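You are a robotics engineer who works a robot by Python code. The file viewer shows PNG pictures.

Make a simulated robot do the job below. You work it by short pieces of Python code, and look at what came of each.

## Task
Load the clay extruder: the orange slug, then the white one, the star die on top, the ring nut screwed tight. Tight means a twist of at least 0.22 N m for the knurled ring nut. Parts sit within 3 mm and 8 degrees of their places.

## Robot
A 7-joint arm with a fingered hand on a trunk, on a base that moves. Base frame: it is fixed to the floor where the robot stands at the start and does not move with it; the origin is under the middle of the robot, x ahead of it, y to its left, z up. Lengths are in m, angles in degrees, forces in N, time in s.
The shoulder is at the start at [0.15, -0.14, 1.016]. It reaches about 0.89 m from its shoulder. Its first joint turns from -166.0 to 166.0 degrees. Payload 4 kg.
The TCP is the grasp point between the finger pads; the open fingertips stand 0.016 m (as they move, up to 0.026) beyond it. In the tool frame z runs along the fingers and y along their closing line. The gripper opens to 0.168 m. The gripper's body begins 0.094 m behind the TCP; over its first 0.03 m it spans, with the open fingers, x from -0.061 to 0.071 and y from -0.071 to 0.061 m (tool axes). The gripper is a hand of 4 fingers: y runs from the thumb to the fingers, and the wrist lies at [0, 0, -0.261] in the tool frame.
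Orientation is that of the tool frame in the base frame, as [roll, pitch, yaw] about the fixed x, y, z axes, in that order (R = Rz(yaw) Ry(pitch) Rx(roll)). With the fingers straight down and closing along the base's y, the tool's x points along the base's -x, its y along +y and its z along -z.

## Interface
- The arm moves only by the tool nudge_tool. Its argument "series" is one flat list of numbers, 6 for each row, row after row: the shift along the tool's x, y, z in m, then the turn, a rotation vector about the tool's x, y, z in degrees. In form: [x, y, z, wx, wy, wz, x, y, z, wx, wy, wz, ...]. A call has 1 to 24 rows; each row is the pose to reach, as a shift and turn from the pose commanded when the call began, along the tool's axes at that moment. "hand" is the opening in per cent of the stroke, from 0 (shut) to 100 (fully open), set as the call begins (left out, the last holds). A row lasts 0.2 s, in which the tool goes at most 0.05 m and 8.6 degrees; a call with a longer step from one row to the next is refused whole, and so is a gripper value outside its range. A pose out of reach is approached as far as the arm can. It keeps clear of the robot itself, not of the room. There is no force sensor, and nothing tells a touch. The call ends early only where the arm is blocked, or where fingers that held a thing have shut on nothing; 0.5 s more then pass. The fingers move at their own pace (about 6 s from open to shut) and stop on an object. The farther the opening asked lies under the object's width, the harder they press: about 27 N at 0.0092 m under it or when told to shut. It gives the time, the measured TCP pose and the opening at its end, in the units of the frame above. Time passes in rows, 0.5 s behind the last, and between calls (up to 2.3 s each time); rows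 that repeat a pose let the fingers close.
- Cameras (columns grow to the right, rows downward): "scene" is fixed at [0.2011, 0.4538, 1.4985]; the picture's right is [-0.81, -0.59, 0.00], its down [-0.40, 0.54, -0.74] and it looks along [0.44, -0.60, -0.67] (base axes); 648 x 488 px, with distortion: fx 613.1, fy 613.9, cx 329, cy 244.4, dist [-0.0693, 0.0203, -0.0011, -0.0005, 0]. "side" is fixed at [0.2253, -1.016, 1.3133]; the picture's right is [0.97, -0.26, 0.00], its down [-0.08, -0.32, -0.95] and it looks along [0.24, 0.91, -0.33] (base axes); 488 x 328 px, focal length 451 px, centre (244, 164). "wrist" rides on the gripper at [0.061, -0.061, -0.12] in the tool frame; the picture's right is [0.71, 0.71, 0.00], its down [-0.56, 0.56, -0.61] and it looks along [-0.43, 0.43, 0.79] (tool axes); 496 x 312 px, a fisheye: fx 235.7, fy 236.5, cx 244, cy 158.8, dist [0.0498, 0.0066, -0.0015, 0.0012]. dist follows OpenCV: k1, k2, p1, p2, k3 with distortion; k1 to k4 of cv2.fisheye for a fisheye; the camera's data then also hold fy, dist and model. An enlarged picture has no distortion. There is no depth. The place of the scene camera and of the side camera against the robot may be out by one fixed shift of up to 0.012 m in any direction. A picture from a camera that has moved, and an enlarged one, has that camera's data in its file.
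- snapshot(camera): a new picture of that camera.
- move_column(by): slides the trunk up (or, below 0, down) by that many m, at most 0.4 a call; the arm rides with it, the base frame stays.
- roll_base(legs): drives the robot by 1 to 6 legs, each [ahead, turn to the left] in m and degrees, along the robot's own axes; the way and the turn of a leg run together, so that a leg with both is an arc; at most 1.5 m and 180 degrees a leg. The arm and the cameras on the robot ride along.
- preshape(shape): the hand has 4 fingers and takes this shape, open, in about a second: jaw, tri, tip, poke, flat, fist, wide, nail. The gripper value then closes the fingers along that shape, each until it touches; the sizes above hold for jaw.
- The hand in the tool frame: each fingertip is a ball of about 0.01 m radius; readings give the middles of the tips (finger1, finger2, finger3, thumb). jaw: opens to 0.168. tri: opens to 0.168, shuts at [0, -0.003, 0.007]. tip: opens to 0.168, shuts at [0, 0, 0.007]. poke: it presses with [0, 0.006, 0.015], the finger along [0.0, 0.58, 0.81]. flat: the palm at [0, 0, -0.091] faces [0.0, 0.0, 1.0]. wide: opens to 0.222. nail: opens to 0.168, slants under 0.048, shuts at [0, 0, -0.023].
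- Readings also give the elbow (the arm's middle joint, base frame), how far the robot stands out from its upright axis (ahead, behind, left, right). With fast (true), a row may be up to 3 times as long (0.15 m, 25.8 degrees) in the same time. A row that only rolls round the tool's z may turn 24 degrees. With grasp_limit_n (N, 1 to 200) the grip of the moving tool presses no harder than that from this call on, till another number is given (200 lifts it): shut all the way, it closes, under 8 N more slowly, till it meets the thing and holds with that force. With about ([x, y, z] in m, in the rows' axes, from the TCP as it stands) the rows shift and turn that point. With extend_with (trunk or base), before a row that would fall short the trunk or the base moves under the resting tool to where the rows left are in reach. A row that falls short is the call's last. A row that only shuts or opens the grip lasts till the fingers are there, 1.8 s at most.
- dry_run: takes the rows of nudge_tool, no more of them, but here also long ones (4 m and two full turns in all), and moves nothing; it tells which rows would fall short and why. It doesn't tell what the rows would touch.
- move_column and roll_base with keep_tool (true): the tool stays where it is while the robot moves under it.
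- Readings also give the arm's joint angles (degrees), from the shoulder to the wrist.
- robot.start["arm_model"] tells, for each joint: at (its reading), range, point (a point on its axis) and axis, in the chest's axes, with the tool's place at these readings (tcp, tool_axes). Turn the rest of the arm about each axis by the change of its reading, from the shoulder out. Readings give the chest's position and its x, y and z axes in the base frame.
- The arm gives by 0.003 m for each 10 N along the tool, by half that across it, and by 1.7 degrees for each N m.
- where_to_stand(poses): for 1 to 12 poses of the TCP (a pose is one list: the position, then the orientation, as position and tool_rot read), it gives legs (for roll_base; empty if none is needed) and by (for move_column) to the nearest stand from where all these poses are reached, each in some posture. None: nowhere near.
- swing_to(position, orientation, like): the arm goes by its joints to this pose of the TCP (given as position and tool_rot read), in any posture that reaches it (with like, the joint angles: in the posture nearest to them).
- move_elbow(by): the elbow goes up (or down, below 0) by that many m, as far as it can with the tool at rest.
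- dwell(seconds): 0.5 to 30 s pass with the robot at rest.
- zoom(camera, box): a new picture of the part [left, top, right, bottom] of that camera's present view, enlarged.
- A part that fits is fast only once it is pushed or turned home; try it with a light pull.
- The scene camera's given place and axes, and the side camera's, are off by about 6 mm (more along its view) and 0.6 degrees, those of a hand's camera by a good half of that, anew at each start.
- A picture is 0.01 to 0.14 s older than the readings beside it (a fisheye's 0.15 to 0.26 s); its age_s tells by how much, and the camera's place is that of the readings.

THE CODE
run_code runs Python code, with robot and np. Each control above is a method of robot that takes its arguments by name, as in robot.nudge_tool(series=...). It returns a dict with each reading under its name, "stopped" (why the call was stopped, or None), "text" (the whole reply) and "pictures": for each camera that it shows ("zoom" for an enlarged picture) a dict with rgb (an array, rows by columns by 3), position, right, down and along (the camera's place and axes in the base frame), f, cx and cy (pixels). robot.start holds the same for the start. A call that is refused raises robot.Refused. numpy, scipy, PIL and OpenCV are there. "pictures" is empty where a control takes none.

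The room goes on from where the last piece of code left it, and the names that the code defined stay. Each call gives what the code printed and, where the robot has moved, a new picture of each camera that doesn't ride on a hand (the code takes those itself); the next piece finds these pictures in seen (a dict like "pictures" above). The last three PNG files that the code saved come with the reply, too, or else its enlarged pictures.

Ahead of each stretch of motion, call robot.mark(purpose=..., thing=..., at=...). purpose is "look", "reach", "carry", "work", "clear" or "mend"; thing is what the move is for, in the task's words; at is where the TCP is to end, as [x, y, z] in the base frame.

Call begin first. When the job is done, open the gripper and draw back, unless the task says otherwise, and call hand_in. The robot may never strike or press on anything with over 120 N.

Request:
begin()

```text
The code runs in /workdir/runs/start0.
clock: 0.0
position: [0.3915, -0.0541, 1.1352]
tool_rot: [179.9, -0.1, 180.0]
opening: 0.1681
shape: jaw
fingertips: [[0.0931, -0.0003, 0.0067], [0.0004, 0.0935, 0.0077], [-0.0931, -0.0005, 0.007], [-0.0008, -0.0926, 0.0067]]
joint angles: [57.2, -63.2, -9.7, 99.7, -52.1, 90.0, -31.9]
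elbow: [0.1431, -0.1389, 1.3607]
trunk travel left (down, up): [-0.58, 0.01]
robot x, y, heading: [0.0007, 0.0015, -0.1]
stands out: [0.496, 0.255, 0.267, 0.267]
chest position: [0.0002, -0.0002, 1.0972]
chest axes: [[1.0, 0.0, 0.0], [0.0, 1.0, 0.0], [0.0, 0.0, 1.0]]
at 0 s; pictures: scene, side
```

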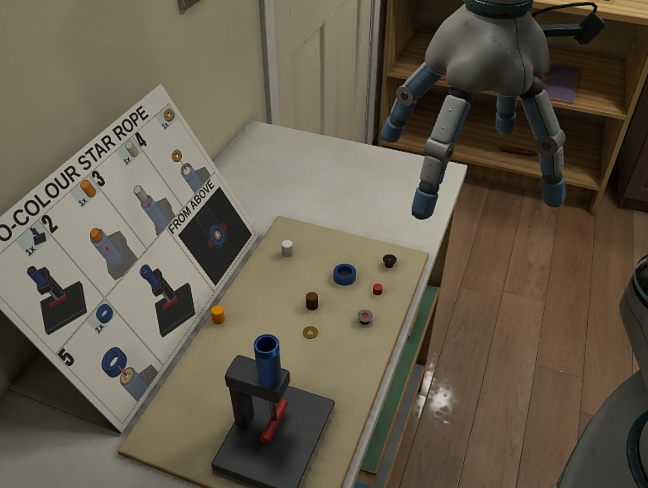

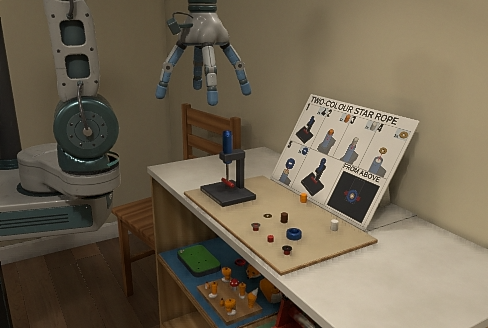

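```python
from PIL import Image
import cv2
def save(p,name):
    Image.fromarray(p['rgb']).save(name)
print(robot.start.keys())
print(robot.start['arm_model'])
z1=robot.zoom(camera='scene',box=[0,80,280,440])['pictures']['zoom']; save(z1,'a.png')
z2=robot.zoom(camera='scene',box=[260,225,420,345])['pictures']['zoom']; save(z2,'b.png')
z3=robot.zoom(camera='side',box=[265,85,425,235])['pictures']['zoom']; save(z3,'c.png')
print({k:(v if k!='rgb' else v.shape) for k,v in z2.items()})
```

```text
dict_keys(['stopped', 'text', 'clock', 'position', 'tool_rot', 'opening', 'shape', 'fingertips', 'joint angles', 'elbow', 'trunk travel left (down, up)', 'robot x, y, heading', 'stands out', 'chest position', 'chest axes', 'pictures', 'arm_model'])
{'at': [57.2, -63.22, -9.66, 99.66, -52.06, 90.0, -31.92], 'range': [[-164.0, 164.0], [-135.0, 135.0], [-84.0, 118.0], [2.0, 147.0], [-84.0, 84.0], [-115.0, 115.0], [-172.0, 172.0]], 'point': [[0.06, 0.0, -0.1597], [0.1499, -0.1395, -0.0797], [0.1499, -0.1395, 0.0001], [0.1414, -0.1404, 0.2647], [0.3517, -0.1182, 0.3006], [0.3913, -0.0547, 0.3006], [0.3913, -0.0547, 0.2306]], 'axis': [[0.0, 0.0, -1.0], [0.0, 0.0, -1.0], [-0.1049, 0.9945, 0.0], [-0.1049, 0.9945, 0.0], [0.0, 0.0, -1.0], [-0.8488, 0.5287, 0.0], [0.0, 0.0, -1.0]], 'slides': [False, False, False, False, False, False, False], 'tcp': [0.3914, -0.0547, 0.0398], 'tool_axes': [[-1.0, 0.0, 0.0], [0.0, 1.0, 0.0], [0.0, 0.0, -1.0]]}
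{'position': array([0.2011, 0.4538, 1.4985]), 'right': array([-0.8051, -0.5932,  0.    ]), 'down': array([-0.3987,  0.5412, -0.7403]), 'along': array([ 0.4391, -0.596 , -0.6722]), 'f': 2474.4, 'cx': 279.2, 'cy': 79.3, 'age_s': 0.095, 'rgb': (488, 648, 3)}
at 0 s; pictures: a.png, b.png, c.png
```

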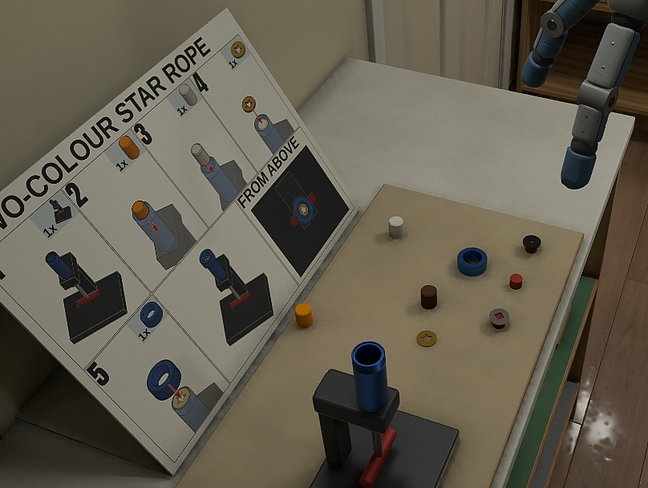

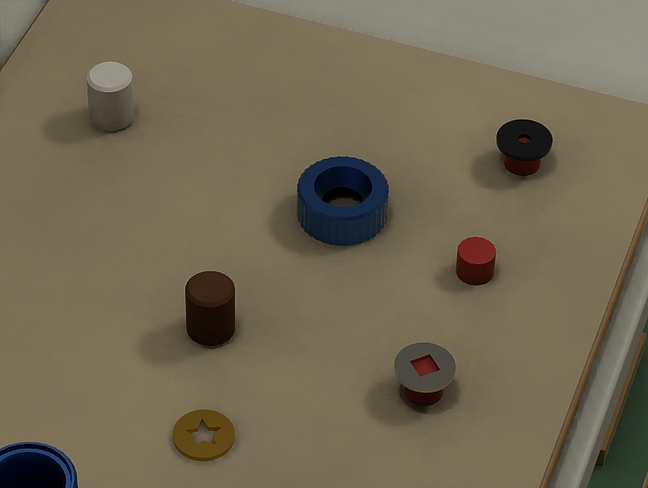

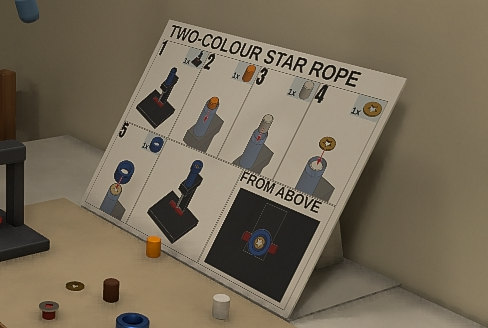

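```python
def Z(cam,cx,cy,w,name=None):
    asp={'scene':488/648,'side':328/488,'wrist':312/496}[cam]
    h=w*asp
    p=robot.zoom(camera=cam,box=[cx-w/2,cy-h/2,cx+w/2,cy+h/2])['pictures']['zoom']
    if name: save(p,name)
    return p
za=Z('scene',266,372,120,'a.png')
zb=Z('side',230,165,130,'b.png')
zc=Z('scene',125,365,150,'c.png')
```

```text
at 0 s; pictures: a.png, b.png, c.png
```

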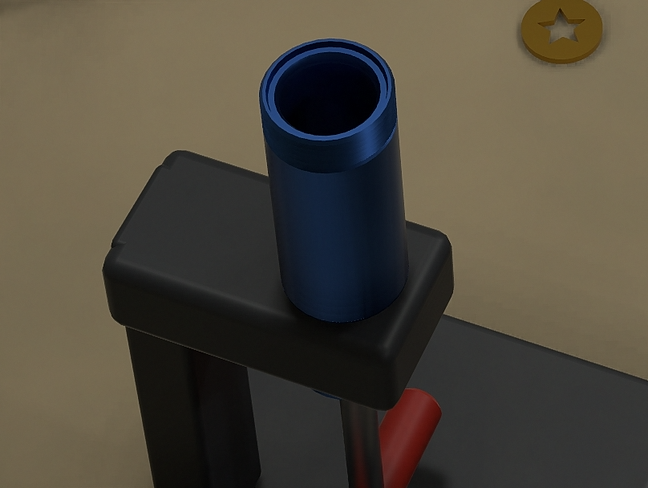

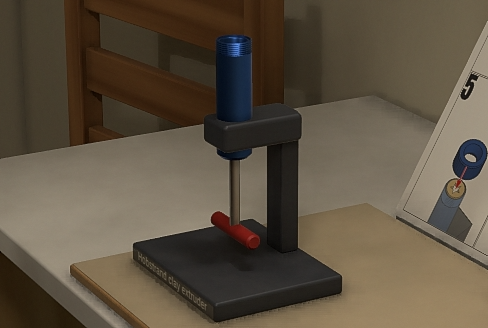

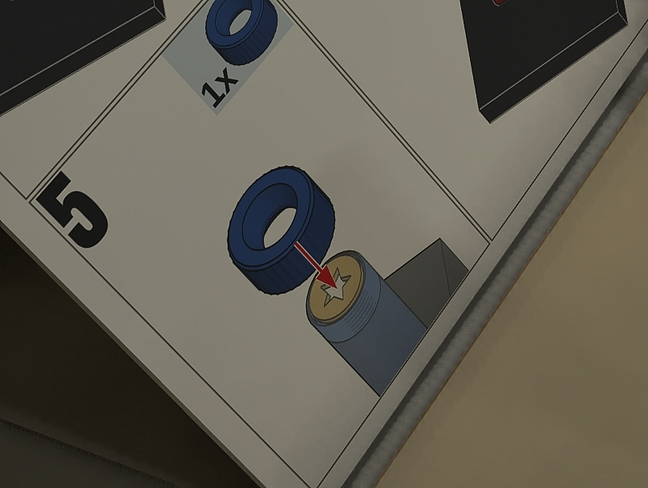

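```python
Z('scene',160,185,160,'a.png')
Z('side',340,185,90,'b.png')
w=robot.snapshot(camera='wrist')['pictures']['wrist']; save(w,'c.png')
print({k:(v if k!='rgb' else v.shape) for k,v in w.items()})
```

```text
{'position': array([ 0.3313, -0.1155,  1.2552]), 'right': array([-7.085e-01,  7.057e-01,  6.000e-04]), 'down': array([0.5568, 0.5585, 0.6147]), 'along': array([ 0.4335,  0.4359, -0.7887]), 'f': 235.7, 'cx': 244.0, 'cy': 158.8, 'fy': 236.5, 'dist': array([ 0.0498,  0.0066, -0.0015,  0.0012]), 'model': 'fisheye', 'age_s': 0.203, 'rgb': (312, 496, 3)}
at 0 s; pictures: a.png, b.png, c.png
```

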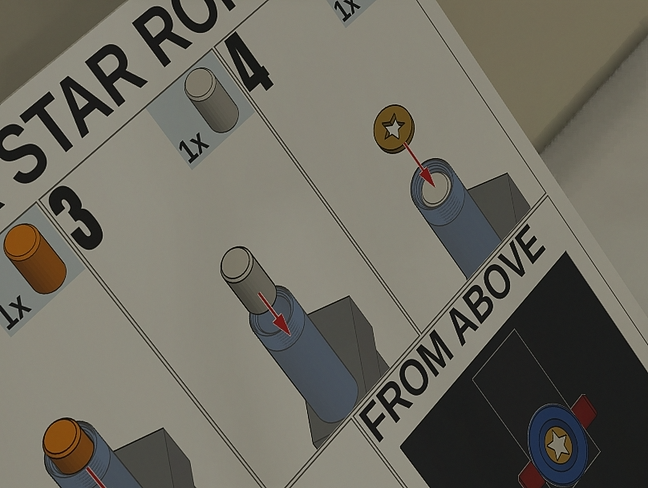

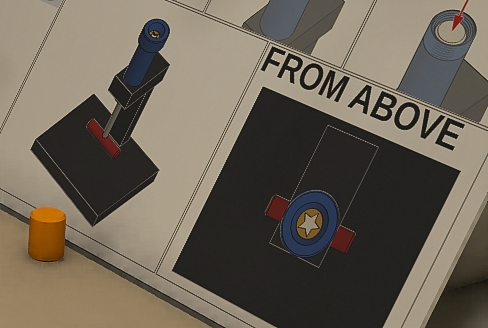

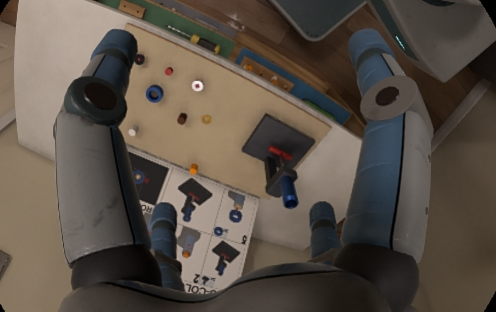

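```python
from scipy.spatial.transform import Rotation as Rot
from scipy.optimize import least_squares
def ray(p,u,v):
    d=p['along']+p['right']*(u-p['cx'])/p['f']+p['down']*(v-p['cy'])/p.get('fy',p['f'])
    return p['position'],d/np.linalg.norm(d)
def proj(p,X):
    X=np.atleast_2d(X)-p['position']
    z=X@p['along']
    return np.c_[p['cx']+p['f']*(X@p['right'])/z,p['cy']+p.get('fy',p['f'])*(X@p['down'])/z]
def tri(rs):
    A=np.zeros((3,3));b=np.zeros(3)
    for o,d in rs:
        M=np.eye(3)-np.outer(d,d);A+=M;b+=M@o
    X=np.linalg.solve(A,b)
    return X,[np.linalg.norm(np.cross(X-o,d)) for o,d in rs]
def onz(p,u,v,z):
    o,d=ray(p,u,v);return o+d*(z-o[2])/d[2]
S={}
S['o']=Z('scene',232,325,108); S['w']=Z('scene',315,262,108); S['d']=Z('scene',335,312,108); S['b']=Z('scene',266,365,108)
D={}
D['o']=Z('side',290,205,81); D['w']=Z('side',315,228,81); D['d']=Z('side',272,230,81); D['b']=Z('side',228,150,81)
def mosaic(ps,name,cols=2):
    ims=[p['rgb'] if isinstance(p,dict) else p for p in ps]
    while len(ims)%cols: ims.append(np.zeros_like(ims[0]))
    Image.fromarray(np.vstack([np.hstack(ims[i:i+cols]) for i in range(0,len(ims),cols)])).save(name)
mosaic([S[k] for k in 'owdb'],'a.png'); mosaic([D[k] for k in 'owdb'],'b.png')
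W={}
W['o']=Z('wrist',195,150,100);W['w']=Z('wrist',150,112,100);W['d']=Z('wrist',195,100,100);W['b']=Z('wrist',285,185,100)
mosaic([W[k] for k in 'owdb'],'c.png')
for p in (S['b'],D['b'],W['b']): print({k:(v if k!='rgb' else v.shape) for k,v in p.items()})
```

```text
{'position': array([0.2011, 0.4538, 1.4985]), 'right': array([-0.8051, -0.5932,  0.    ]), 'down': array([-0.3987,  0.5412, -0.7403]), 'along': array([ 0.4391, -0.596 , -0.6722]), 'f': 3624.8, 'cx': 699.0, 'cy': -472.7, 'age_s': 0.095, 'rgb': (488, 648, 3)}
{'position': array([ 0.2253, -1.016 ,  1.3133]), 'right': array([ 0.966 , -0.2587,  0.    ]), 'down': array([-0.0844, -0.3151, -0.9453]), 'along': array([ 0.2446,  0.9131, -0.3262]), 'f': 2714.6, 'cx': 340.4, 'cy': 248.3, 'age_s': 0.081, 'rgb': (328, 488, 3)}
{'position': array([ 0.3313, -0.1155,  1.2552]), 'right': array([-7.085e-01,  7.057e-01,  6.000e-04]), 'down': array([0.5568, 0.5585, 0.6147]), 'along': array([ 0.4335,  0.4359, -0.7887]), 'f': 1104.2, 'cx': 42.9, 'cy': 117.6, 'age_s': 0.203, 'rgb': (496, 496, 3)}
at 0 s; pictures: a.png, b.png, c.png
```

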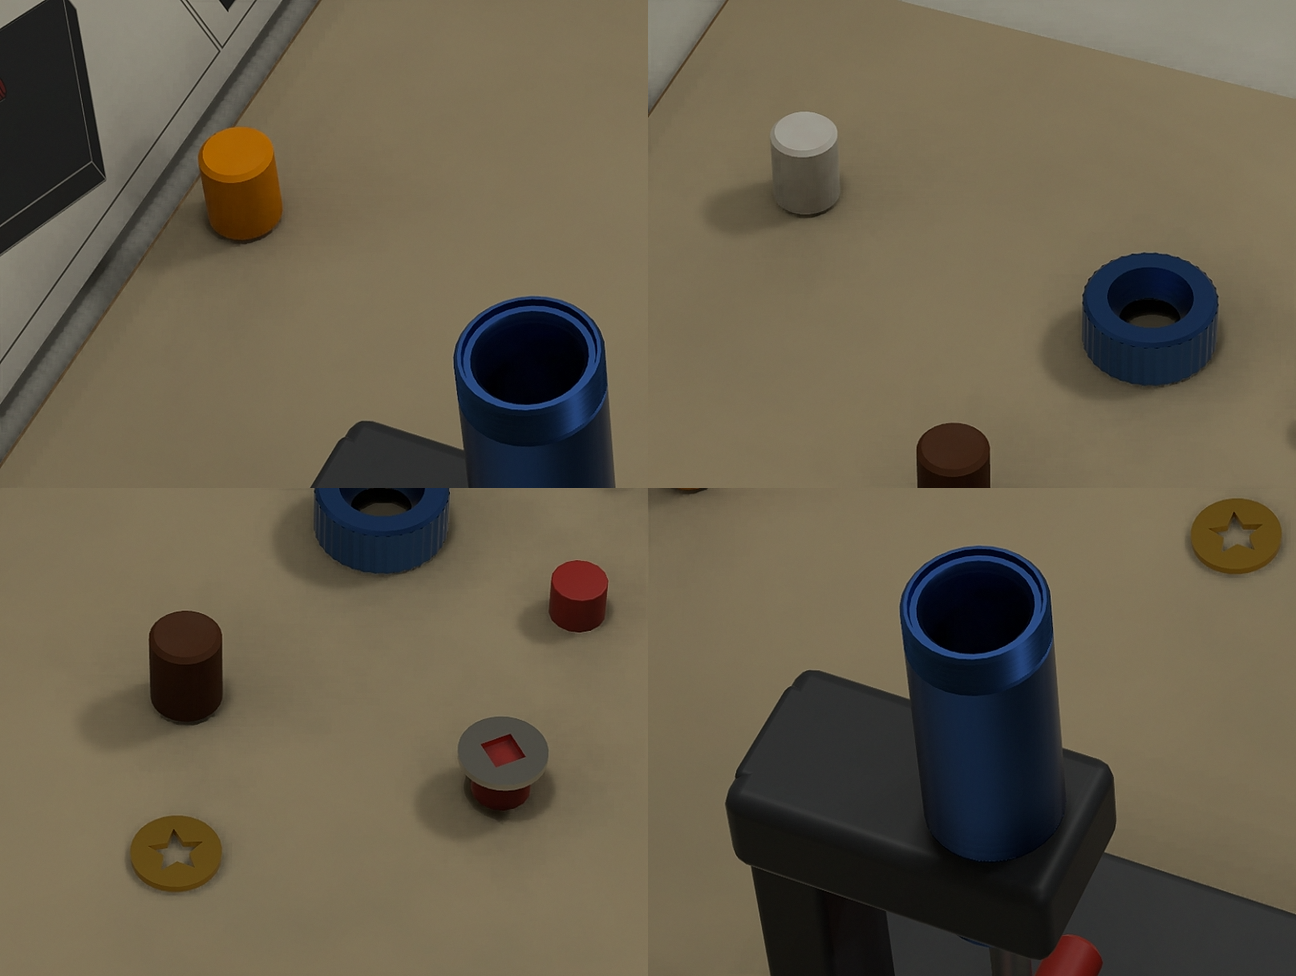

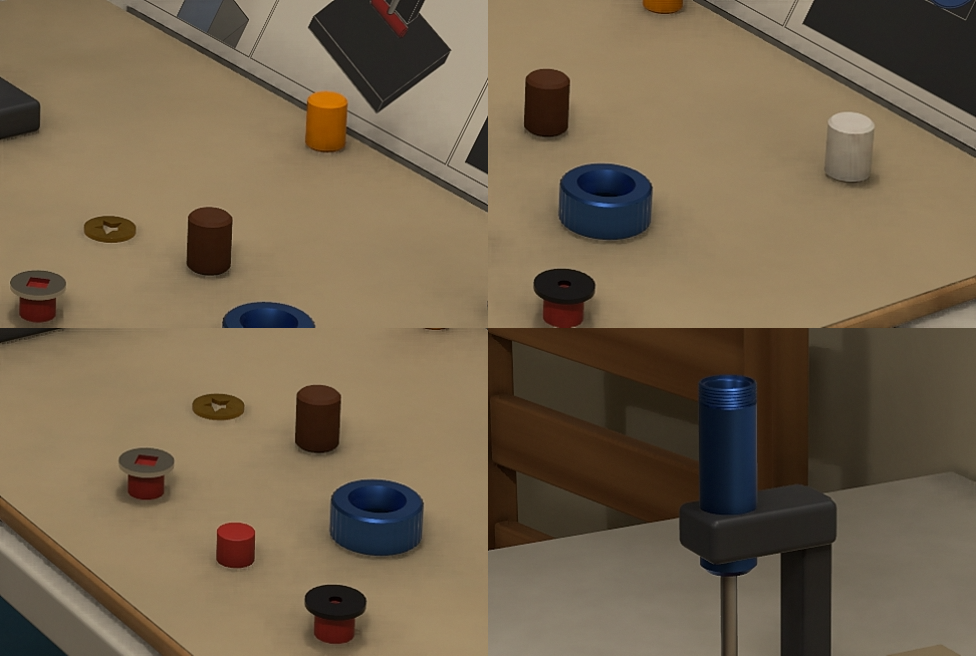

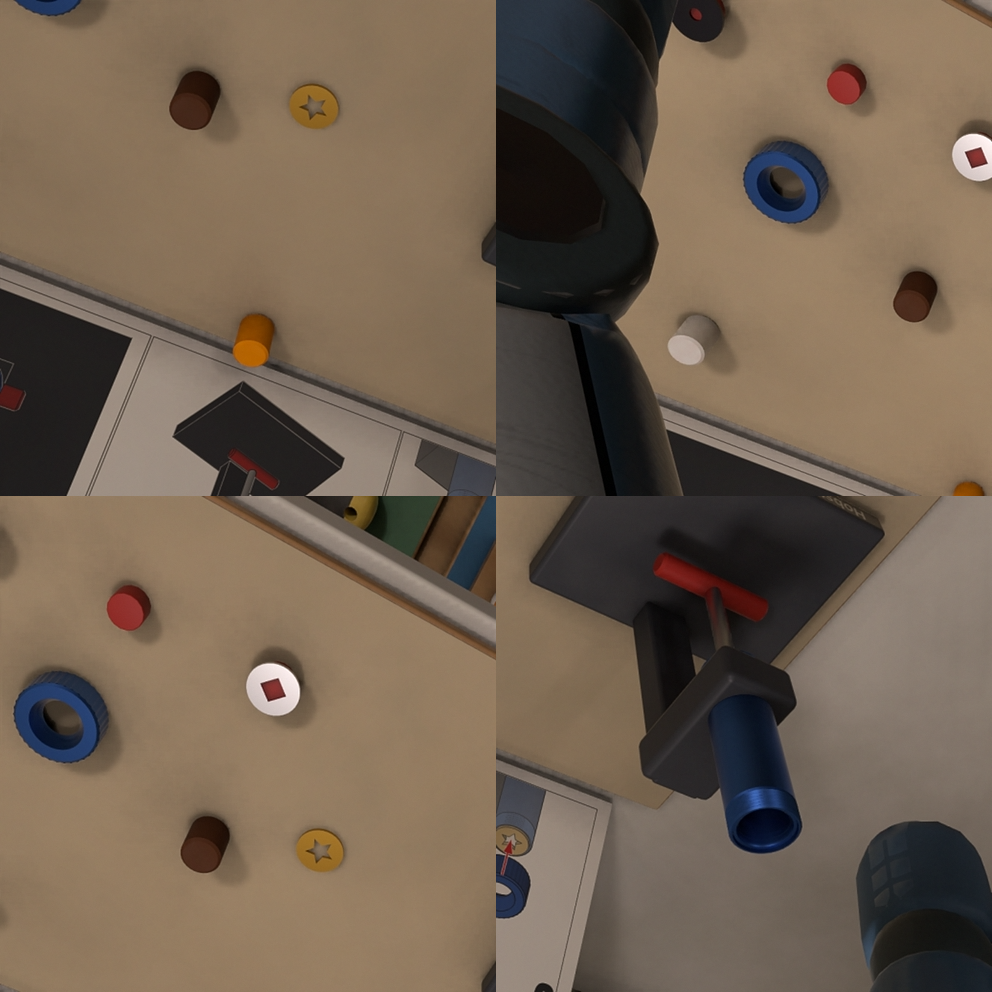

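```python
obs={
'orange':[(S['o'],238,149),(D['o'],327,100),(W['o'],252,348)],
'white':[(S['w'],805-648,132),(D['w'],851-488,122),(W['w'],686-496,348)],
'brown':[(S['d'],186,633),(D['d'],319,394-328),(W['d'],202,855-496)],
'die':[(S['d'],176,850-488),(D['d'],218,405-328),(W['d'],320,851-496)],
'nut':[(S['w'],1150-648,299),(D['d'],377,500-328),(W['d'],57,723-496)],
'sq':[(S['d'],503,750-488),(D['d'],146.5,460-328),(W['d'],273,689.5-496)],
'peg':[(S['d'],580,580-488),(D['d'],236,531.5-328),(W['d'],126,612-496)],
'barrel':[(S['b'],975.5-648,603-488),(D['b'],727-488,382-328),(W['b'],764-496,828-496)],
}
P0={}
for k,o in obs.items():
    X,r=tri([ray(*a) for a in o]);P0[k]=X
    print(k,X.round(4),np.round(r,4), tri([ray(*a) for a in o[:2]])[0].round(4))
def size(p,px,X): return px/p['f']*((X-p['position'])@p['along'])
print('slug d',size(S['o'],77,P0['orange']),size(S['w'],69,P0['white']),'die',size(S['d'],91,P0['die']),'nut',size(S['w'],135,P0['nut']),'barrel',size(S['b'],150,P0['barrel']),size(S['b'],137,P0['barrel']),size(S['b'],117,P0['barrel']))
print('slug h',size(D['w'],52,P0['white']),'nut h',size(D['d'],33,P0['nut']))
```

```text
orange [0.6888 0.0653 0.8205] [0.003  0.0011 0.0034] [0.6898 0.0665 0.8218]
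white [ 0.6995 -0.1092  0.8203] [0.0018 0.0009 0.0018] [ 0.6999 -0.1078  0.8206]
brown [0.5908 0.001  0.7711] [0.0652 0.034  0.0446] [0.5789 0.0323 0.7675]
die [0.5643 0.0033 0.7998] [0.0023 0.0016 0.002 ] [0.5645 0.0051 0.8003]
nut [ 0.59   -0.1196  0.8122] [0.0021 0.0014 0.002 ] [ 0.5904 -0.1177  0.8123]
sq [ 0.5124 -0.0626  0.8119] [0.0024 0.0018 0.0022] [ 0.5126 -0.0605  0.8123]
peg [ 0.5302 -0.1248  0.8094] [0.0022 0.0016 0.0018] [ 0.5304 -0.1229  0.8095]
barrel [0.4935 0.1644 0.9878] [0.0023 0.0026 0.0039] [0.494  0.1667 0.99  ]
slug d 0.019089696027021798 0.01897624303149151 die 0.02232635154041163 nut 0.03578950527303187 barrel 0.02665770470361355 0.024347370295967043 0.02079300966881857
slug h 0.021163643265757984 nut h 0.013021632826019083
at 0 s; pictures: none, as the robot has not moved
```

```python
def ray(p,u,v):
    fy=p.get('fy',p['f'])
    if 'dist' in p:
        K=np.array([[p['f'],0,p['cx']],[0,fy,p['cy']],[0,0,1.]])
        pt=np.array([[[u,v]]],float)
        if p.get('model')=='fisheye': a,b=cv2.fisheye.undistortPoints(pt,K,np.array(p['dist'],float))[0,0]
        else: a,b=cv2.undistortPoints(pt,K,np.array(p['dist'],float))[0,0]
    else: a,b=(u-p['cx'])/p['f'],(v-p['cy'])/fy
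    d=p['along']+p['right']*a+p['down']*b
    return p['position'],d/np.linalg.norm(d)
s0=robot.start['pictures']['scene'];d0=robot.start['pictures']['side']
for n,a,b in [('BL',(122,432),(272,178)),('BR',(260,235),(366,230)),('TR',(161,85),(419,121)),('board1',(280,216),(378,240)),('board2',(428,253),(281,272)),('base',(335,401),(223,202))]:
    X,r=tri([ray(s0,*a),ray(d0,*b)]);print(n,X.round(3),np.round(r,4))
def Rm(rpy): return Rot.from_euler('xyz',rpy,degrees=True).as_matrix()
def Rdown(yaw): return Rm([180,0,yaw])
cmdP=np.array(robot.start['position']);cmdR=Rdown(180)
def rows_for(poses):
    out=[]
    for P,R in poses:
        out+=list(cmdR.T@(np.array(P)-cmdP))+list(Rot.from_matrix(cmdR.T@R).as_rotvec(degrees=True))
    return [float(x) for x in out]
for tgt in ([0.689,0.065,0.82],[0.6995,-0.109,0.82],[0.564,0.003,0.80],[0.59,-0.12,0.81],[0.4935,0.164,1.0],[0.4935,0.164,1.06]):
    r=robot.dry_run(series=rows_for([(np.array(tgt)+[0,0,0.06],cmdR),(tgt,cmdR)]));print(tgt,r['text'])
S['h']=Z('scene',470,160,220,'a.png');D['h']=Z('side',205,70,130,'b.png')
```

```text
BL [0.664 0.278 0.794] [0.0014 0.0014]
BR [ 0.777 -0.123  0.791] [0.002 0.002]
TR [ 0.919 -0.084  1.051] [0.0011 0.0011]
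board1 [ 0.778 -0.18   0.794] [0.0005 0.0005]
board2 [ 0.512 -0.25   0.795] [0.0016 0.0016]
base [0.462 0.087 0.815] [0.0002 0.0002]
[0.689, 0.065, 0.82] every row is in reach
fingertips at the last pose, as now bent (base frame): [[0.596, 0.064, 0.814], [0.689, 0.157, 0.814], [0.782, 0.064, 0.814], [0.689, -0.029, 0.814]]
[0.6995, -0.109, 0.82] every row is in reach
fingertips at the last pose, as now bent (base frame): [[0.606, -0.11, 0.814], [0.699, -0.017, 0.814], [0.792, -0.11, 0.814], [0.699, -0.203, 0.814]]
[0.564, 0.003, 0.8] every row is in reach
fingertips at the last pose, as now bent (base frame): [[0.471, 0.002, 0.794], [0.564, 0.095, 0.794], [0.657, 0.002, 0.794], [0.564, -0.091, 0.794]]
[0.59, -0.12, 0.81] every row is in reach
fingertips at the last pose, as now bent (base frame): [[0.497, -0.121, 0.804], [0.59, -0.028, 0.804], [0.683, -0.121, 0.804], [0.59, -0.214, 0.804]]
[0.4935, 0.164, 1.0] every row is in reach
fingertips at the last pose, as now bent (base frame): [[0.4, 0.163, 0.994], [0.493, 0.256, 0.994], [0.586, 0.163, 0.994], [0.493, 0.07, 0.994]]
[0.4935, 0.164, 1.06] every row is in reach
fingertips at the last pose, as now bent (base frame): [[0.4, 0.163, 1.054], [0.493, 0.256, 1.054], [0.586, 0.163, 1.054], [0.493, 0.07, 1.054]]
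at 0 s; pictures: scene, side, a.png, b.png
```

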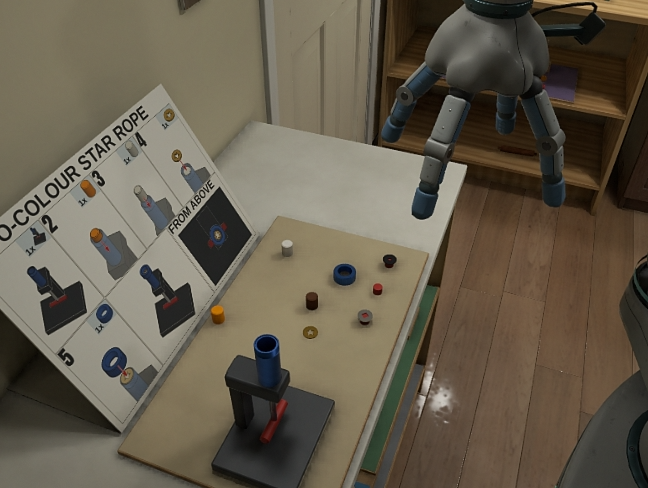

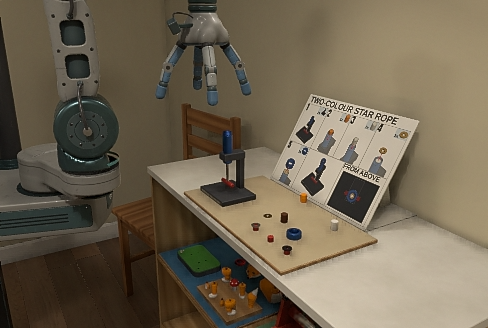

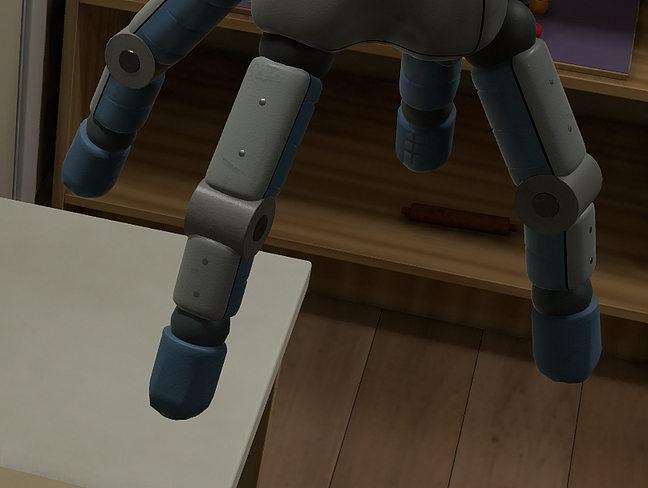

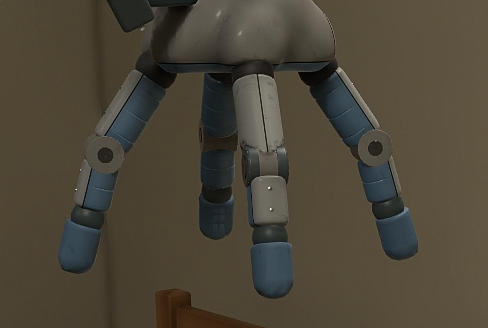

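```python
from scipy.interpolate import CubicSpline
cmdYaw=180.0
LOG=[]
def show(r):
    print('t',r['clock'],'stopped',r['stopped'],'pos',r['position'],'rot',r['tool_rot'],'open',r['opening'],'\n cmd',cmdP.round(4),round(cmdYaw,2),'tips',r['fingertips'],'\n q',r['joint angles'],'chest',r['chest position'])
def send(poses,yaw=None,**kw):
    global cmdP,cmdR,cmdYaw,last
    r=robot.nudge_tool(series=rows_for(poses),**kw)
    cmdP=np.array(poses[-1][0],float);cmdR=poses[-1][1]
    if yaw is not None: cmdYaw=yaw
    last=r;LOG.append((cmdP.copy(),cmdR.copy(),{k:v for k,v in r.items() if k!='pictures'}));show(r)
    return r
def bez(pts,n=400):
    pts=np.array(pts,float);t=np.linspace(0,1,n)[:,None,None]
    q=np.repeat(pts[None],n,0)
    while q.shape[1]>1: q=q[:,:-1]*(1-t)+q[:,1:]*t
    return q[:,0]
def path(ctrl,N,yaw=None,y0=0,y1=1):
    c=bez([cmdP]+list(ctrl));L=np.r_[0,np.cumsum(np.linalg.norm(np.diff(c,axis=0),axis=1))]
    t=np.arange(1,N+1)/N;s=(1-np.cos(np.pi*t))/2
    if yaw is None: yaw=cmdYaw
    out=[]
    for si in s:
        P=np.array([np.interp(si*L[-1],L,c[:,k]) for k in range(3)])
        a=np.clip((si-y0)/(y1-y0),0,1)
        out.append((P,Rdown(cmdYaw+(yaw-cmdYaw)*a)))
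    return out
def go(ctrl,N,yaw=None,y0=0,y1=1,**kw):
    return send(path(ctrl,N,yaw,y0,y1),yaw=yaw,**kw)
tg=np.array([0.686,0.0645,0.872])
robot.mark(purpose='reach',thing='orange slug',at=[0.689,0.065,0.822])
r=go([[0.55,-0.01,1.10],[0.68,0.06,1.0],tg],24,yaw=153,hand=23)
print(r['pictures'].keys())
w=robot.snapshot(camera='wrist')['pictures']['wrist']; save(w,'a.png')
```

```text
t 5.3 stopped None pos [0.6857, 0.0643, 0.8728] rot [-179.9, 0.0, 153.2] open 0.0395 
 cmd [0.686  0.0645 0.872 ] 153 tips [[0.0279, -0.0002, 0.0063], [-0.0005, 0.028, 0.0055], [-0.0282, -0.0001, 0.006], [-0.0002, -0.0295, 0.0067]] 
 q [-4.2, -2.2, 43.0, 81.0, 0.1, 56.1, -56.8] chest [0.0003, -0.0001, 1.0975]
dict_keys([])
at 5 s; pictures: scene, side, a.png
```

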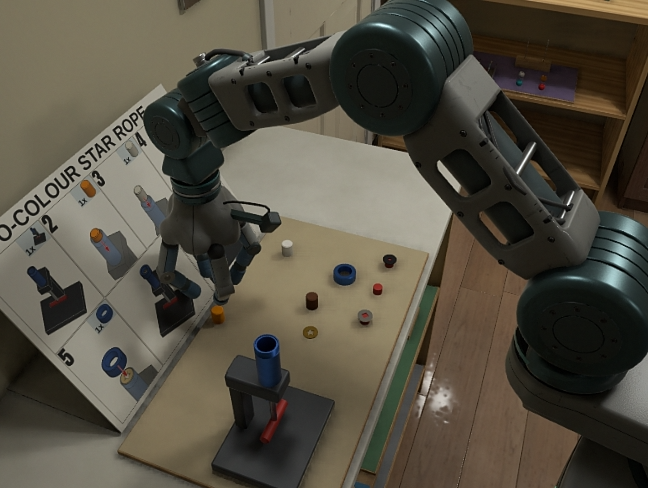

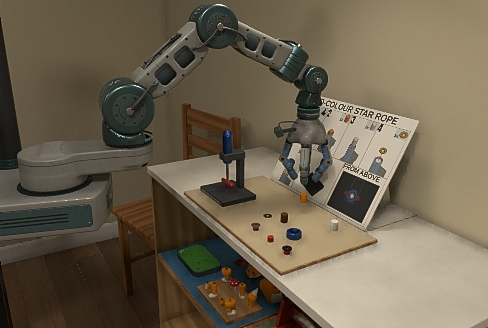

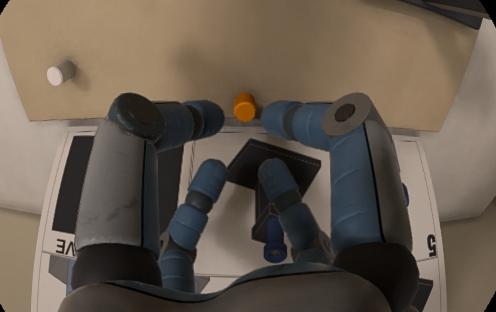

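```python
W['o1']=Z('wrist',245,135,130,'a.png')
W['w1']=Z('wrist',62,75,70)
S['h1']=Z('scene',212,285,130,'b.png');D['h1']=Z('side',305,175,100)
def pad(im,h,w):
    o=np.zeros((h,w,3),np.uint8);o[:im.shape[0],:im.shape[1]]=im;return o
def side_by(ps,name):
    ims=[p['rgb'] if isinstance(p,dict) else p for p in ps];h=max(i.shape[0] for i in ims)
    Image.fromarray(np.hstack([pad(i,h,i.shape[1]) for i in ims])).save(name)
side_by([W['w1'],D['h1']],'c.png')
for p in (W['o1'],W['w1']): print({k:(v if k!='rgb' else v.shape) for k,v in p.items()})
print(proj(W['o1'],P0['orange']),proj(W['w1'],P0['white']))
def tipsW(r): return np.array(r['position'])+np.array(r['fingertips'])@Rm(r['tool_rot']).T
for p in (W['o1'],S['h1'],D['h1']): print(proj(p,tipsW(last)).round(1))
for p in (S['h'],D['h']): print(proj(p,tipsW(robot.start)).round(1))
```

```text
{'position': array([0.6041, 0.0366, 0.9925]), 'right': array([-3.121e-01,  9.501e-01, -9.000e-04]), 'down': array([0.7493, 0.2467, 0.6145]), 'along': array([ 0.5841,  0.191 , -0.7889]), 'f': 860.8, 'cx': 244.0, 'cy': 339.0, 'age_s': 0.208, 'rgb': (496, 496, 3)}
{'position': array([0.6041, 0.0366, 0.9925]), 'right': array([-3.121e-01,  9.501e-01, -9.000e-04]), 'down': array([0.7493, 0.2467, 0.6145]), 'along': array([ 0.5841,  0.191 , -0.7889]), 'f': 824.3, 'cx': 1087.0, 'cy': 635.7, 'age_s': 0.208, 'rgb': (496, 496, 3)}
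[[248.62882449 180.23424236]] [[240.66445757 281.63301494]]
[[370.2 184.7]
 [351.  375.2]
 [144.2 372.5]
 [120.6 178.9]]
[[384.7 327.8]
 [256.5 293.1]
 [319.7 200.7]
 [447.9 230.9]]
[[188.9 183. ]
 [243.1 168.3]
 [288.5 189.7]
 [234.2 205.8]]
[[575.9 371.6]
 [194.2 413.1]
 [102.5 192.5]
 [429.5 164.6]]
[[ 75.3 278.7]
 [211.1 245.1]
 [393.4 264.1]
 [270.3 303. ]]
at 5 s; pictures: a.png, b.png, c.png
```

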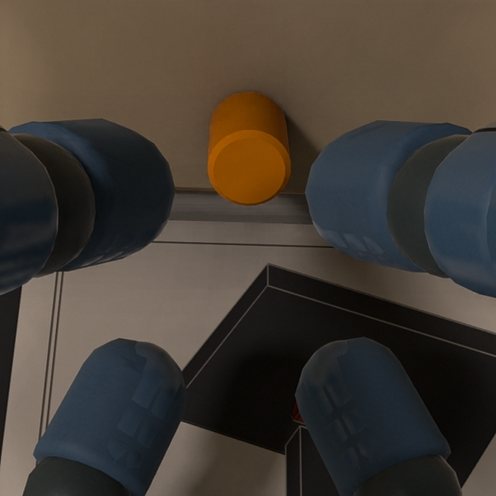

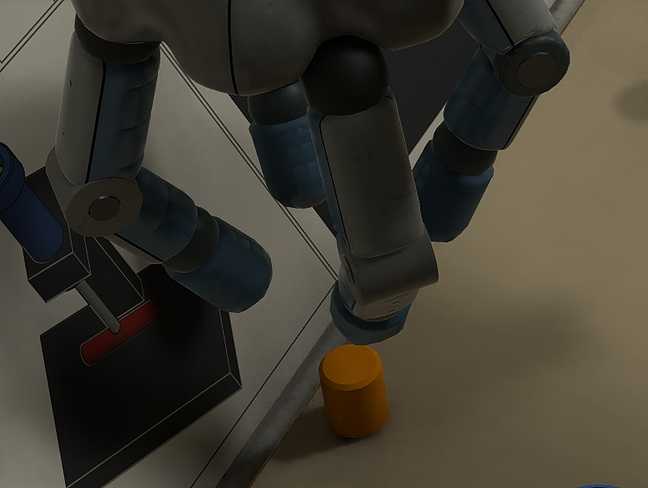

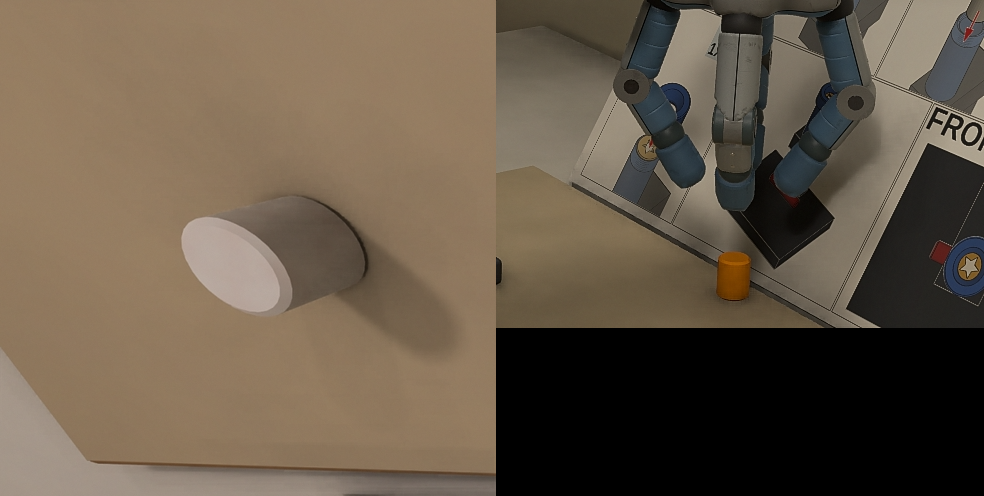

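```python
obs['brown'][0]=(S['d'],186,633-488)
for k in S:S[k]['cam']='scene'
for k in D:D[k]['cam']='side'
for k in W:W[k]['cam']='wrist'
def Z(cam,cx,cy,w,name=None):
    asp={'scene':488/648,'side':328/488,'wrist':1}[cam]
    h=w*asp
    p=robot.zoom(camera=cam,box=[cx-w/2,cy-h/2,cx+w/2,cy+h/2])['pictures']['zoom'];p['cam']=cam
    if name: save(p,name)
    return p
obs['orange'].append((W['o1'],249,170));obs['white'].append((W['w1'],230.5,264.5))
t0=tipsW(robot.start);t1=tipsW(last)
known=[]
for p,T,uv in [(S['h'],t0,[(568,352),(183,388),(89,172),(422,148)]),(D['h'],t0,[(76,257),(215,224),(401,243),(273,279)]),
  (S['h1'],t1,[None,(238,279),None,None]),(D['h1'],t1,[(191,170),None,(295,180),(239,192)]),(W['o1'],t1,[(370,191),(350,391),(133,391),(112,190)])]:
    for X,a in zip(T,uv):
        if a: known.append((p,a[0],a[1],X,0.0012))
CAMS=['scene','side','wrist']
def key(p): return tuple(np.round(p['position'],5))
def corr(p,E,F={}):
    e=E[p['cam']];R=np.c_[p['right'],p['down'],p['along']]
    q=dict(p);q['position']=p['position']+R@e[:3];R2=R@Rot.from_rotvec(e[3:]).as_matrix()
    if p['cam']=='wrist' and key(p) in F:
        f=F[key(p)];q['position']=q['position']+f[:3];R2=Rot.from_rotvec(f[3:]).as_matrix()@R2
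    q['right'],q['down'],q['along']=R2.T
    return q
def BA(obs,known,verbose=True):
    names=list(obs);keys=sorted({key(a[0]) for o in obs.values() for a in o if a[0]['cam']=='wrist'})
    def unpack(x):
        E={c:x[6*i:6*i+6] for i,c in enumerate(CAMS)};n=18
        F={k:x[n+6*i:n+6*i+6] for i,k in enumerate(keys)};n+=6*len(keys)
        return E,F,{k:x[n+3*i:n+3*i+3] for i,k in enumerate(names)}
    def res(x):
        E,F,P=unpack(x);r=[]
        for c in CAMS:
            s=1 if c!='wrist' else 0.5
            r+=list(E[c][:3]/(np.array([.006,.006,.008])*s*(1 if c!='wrist' else .7)))+list(E[c][3:]/np.radians(0.45*s))
        for k in keys: r+=list(F[k][:3]/0.0005)+list(F[k][3:]/np.radians(0.08))
        for k in names:
            for p,u,v in obs[k]: r+=list((proj(corr(p,E,F),P[k])[0]-[u,v])/0.9)
        for p,u,v,X,s in known:
            q=corr(p,E);r+=list((proj(q,X)[0]-[u,v])*((X-q['position'])@q['along'])/p['f']/s)
        return np.array(r)
    x0=np.r_[np.zeros(18+6*len(keys)),np.concatenate([tri([ray(*a) for a in obs[k]])[0] for k in names])]
    s=least_squares(res,x0,x_scale=0.001);E,F,P=unpack(s.x)
    sd=unpack(np.sqrt(np.diag(np.linalg.inv(s.jac.T@s.jac))))
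    if verbose:
        print('chi2',2*s.cost,len(s.fun)-len(x0))
        for c in CAMS: print(c,(E[c][:3]*1e3).round(1),np.degrees(E[c][3:]).round(2))
        for k in names: print(k,P[k].round(4),(sd[2][k]*1e3).round(1))
    return E,F,P
BA(obs,[]);E,F,P=BA(obs,known)
```

```text
chi2 31.916039276046938 28
scene [-1.5  5.6  1.7] [ 0.32  0.31 -0.41]
side [ 0.7  1.5 14.1] [-0.01 -0.06 -0.43]
wrist [-0.   0.4 -1.8] [-0.19  0.17  0.14]
orange [0.6859 0.0651 0.8225] [2.  2.  2.7]
white [ 0.6958 -0.1087  0.8227] [1.9 1.8 2.6]
brown [ 0.5917 -0.0398  0.8229] [1.9 1.9 2.5]
die [0.5621 0.003  0.8014] [1.9 1.9 2.6]
nut [ 0.5877 -0.1194  0.8142] [1.8 1.8 2.5]
sq [ 0.5108 -0.0628  0.8133] [1.9 1.9 2.5]
peg [ 0.5284 -0.1248  0.8112] [1.9 1.9 2.5]
barrel [0.4922 0.165  0.9869] [2.  2.2 2.5]
chi2 65.65262425229413 60
scene [ 2.6 11.1  4.2] [ 0.37  0.11 -0.21]
side [-1.9 10.3 14.4] [ 0.08  0.03 -0.65]
wrist [ 0.4 -3.3  2.8] [-0.11  0.1   0.09]
orange [0.6857 0.0647 0.8161] [0.6 0.7 0.8]
white [ 0.6956 -0.1094  0.8162] [0.7 0.7 0.8]
brown [ 0.5913 -0.0405  0.816 ] [0.6 0.7 0.7]
die [0.5618 0.0025 0.7943] [0.6 0.7 0.7]
nut [ 0.5873 -0.1202  0.8072] [0.7 0.7 0.8]
sq [ 0.5103 -0.0635  0.806 ] [0.6 0.8 0.7]
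peg [ 0.5279 -0.1256  0.804 ] [0.7 0.8 0.8]
barrel [0.491  0.1643 0.9801] [0.6 0.8 0.7]
at 5 s; pictures: none, as the robot has not moved
```

```python
robot.mark(purpose='reach',thing='orange slug',at=[0.6858,0.0648,0.818])
r=go([[0.6858,0.0648,0.818]],7,hand=20)
W['o2']=Z('wrist',245,150,110,'a.png');S['h2']=Z('scene',218,305,108,'b.png');D['h2']=Z('side',304,190,81,'c.png')
```

```text
t 7.2 stopped None pos [0.6856, 0.0645, 0.8195] rot [-179.9, 0.0, 153.1] open 0.0342 
 cmd [0.6858 0.0648 0.818 ] 153 tips [[0.0253, 0.0006, 0.0066], [0.0002, 0.0261, 0.0068], [-0.0253, 0.0002, 0.0074], [0.0002, -0.027, 0.0072]] 
 q [-4.2, -2.4, 49.4, 81.4, 0.1, 49.2, -56.6] chest [0.0002, -0.0001, 1.0975]
at 7 s; pictures: scene, side, a.png, b.png, c.png
```

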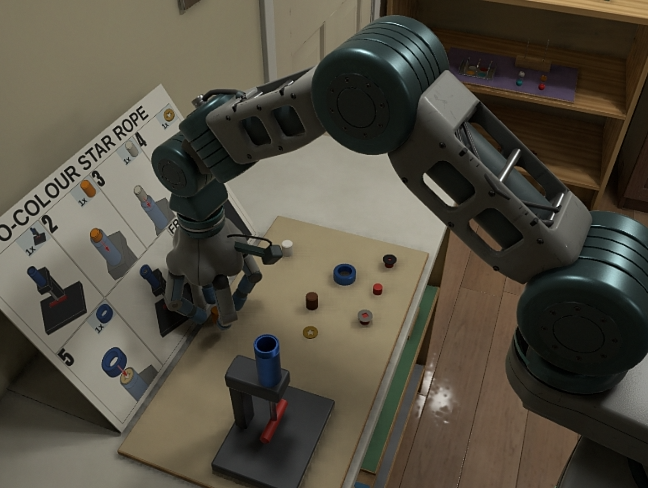

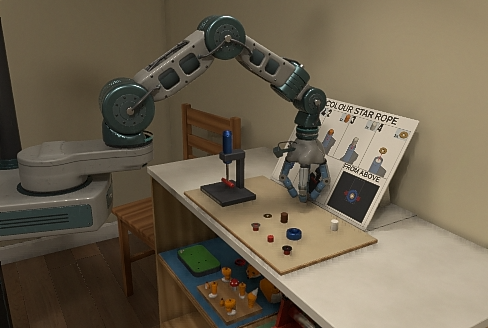

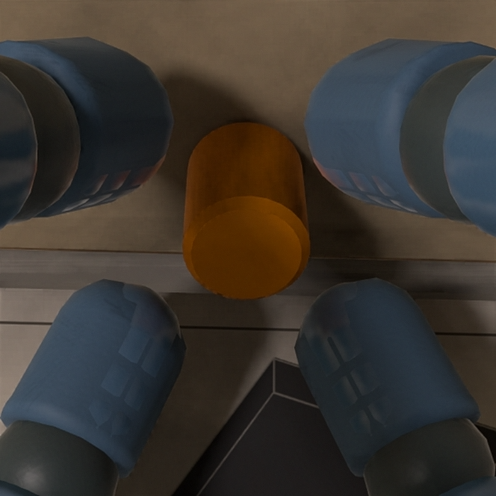

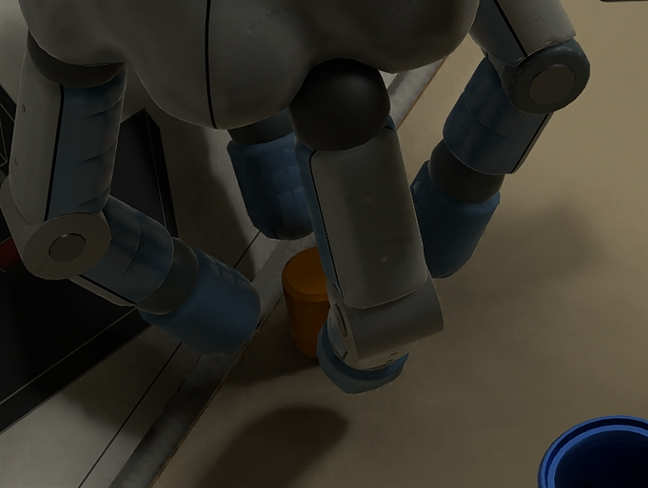

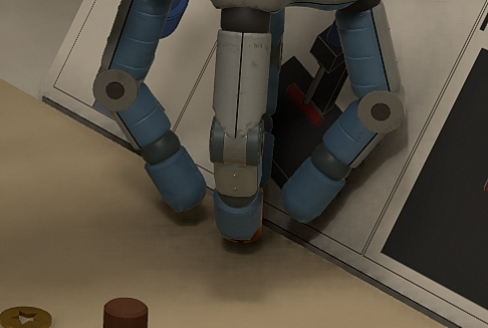

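```python
obs['orange'].append((W['o2'],246.5,252))
g=np.array([0.6858,0.0654,0.815])
robot.mark(purpose='reach',thing='orange slug',at=list(g))
r=send(path([g],2)+[(g,cmdR)]*2,hand=0,grasp_limit_n=10)
W['o3']=Z('wrist',245,150,110,'a.png');D['h3']=Z('side',304,190,81,'c.png')
```

```text
t 8.5 stopped None pos [0.6853, 0.0643, 0.8159] rot [-179.9, 0.0, 153.1] open 0.0156 
 cmd [0.6858 0.0654 0.815 ] 153 tips [[0.0159, -0.0001, 0.0066], [-0.0002, 0.0158, 0.0068], [-0.0151, -0.0002, 0.007], [0.001, -0.016, 0.0064]] 
 q [-4.2, -2.4, 49.8, 81.4, 0.1, 48.9, -56.6] chest [0.0003, -0.0001, 1.0974]
at 9 s; pictures: scene, side, a.png, c.png
```

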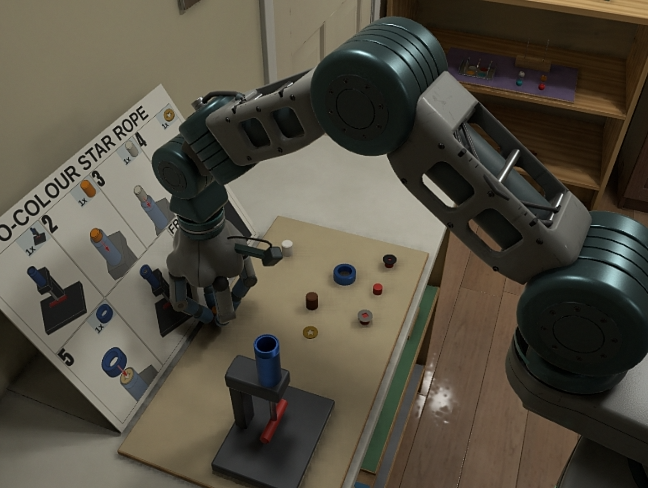

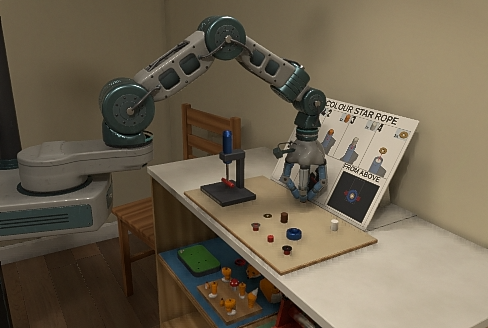

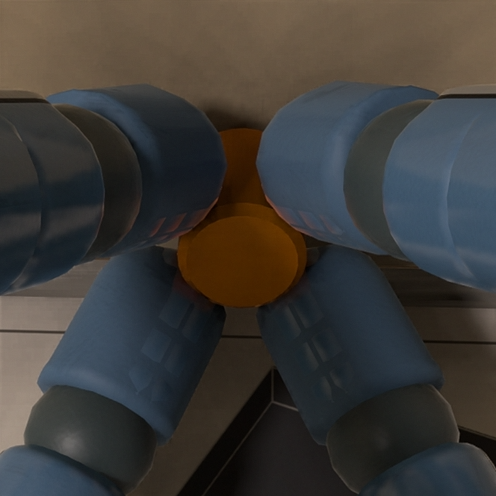

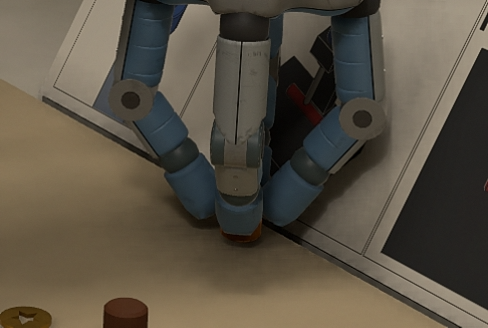

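```python
robot.mark(purpose='carry',thing='orange slug',at=[0.4915,0.1645,0.998])
r=go([[0.686,0.065,0.98],[0.67,0.08,1.07],[0.525,0.162,1.035]],16,yaw=180,y0=0.15,y1=0.95)
w=robot.snapshot(camera='wrist')['pictures']['wrist']; save(w,'a.png')
def projraw(p,X):
    X=np.atleast_2d(X)-p['position'];c=np.c_[X@p['right'],X@p['down'],X@p['along']]
    K=np.array([[p['f'],0,p['cx']],[0,p.get('fy',p['f']),p['cy']],[0,0,1.]])
    if p.get('model')=='fisheye': return cv2.fisheye.projectPoints(c[None],np.zeros(3),np.zeros(3),K,np.array(p['dist'],float))[0].reshape(-1,2)
    return cv2.projectPoints(c,np.zeros(3),np.zeros(3),K,np.array(p.get('dist',[0]*5),float))[0].reshape(-1,2)
def ZW(X,wd,name=None):
    w=robot.snapshot(camera='wrist')['pictures']['wrist'];u,v=projraw(w,X)[0]
    u=np.clip(u,wd/2,496-wd/2);v=np.clip(v,wd/2,312-wd/2)
    return Z('wrist',float(u),float(v),wd,name)
W['b1']=ZW(P['barrel'],83,'b.png')
S['h4']=Z('scene',256,325,108);D['h4']=Z('side',233,122,81)
side_by([S['h4'],D['h4']],'c.png')
```

```text
t 12.2 stopped None pos [0.5236, 0.1628, 1.0353] rot [-179.9, 0.0, 179.8] open 0.0154 
 cmd [0.525 0.162 1.035] 180 tips [[0.0159, -0.0001, 0.0066], [-0.0001, 0.0155, 0.0061], [-0.0151, -0.0002, 0.007], [0.001, -0.016, 0.0064]] 
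 q [-11.4, -11.9, 2.2, 107.2, 0.2, 70.7, -66.6] chest [0.0002, 0.0001, 1.0974]
at 12 s; pictures: scene, side, a.png, b.png, c.png
```

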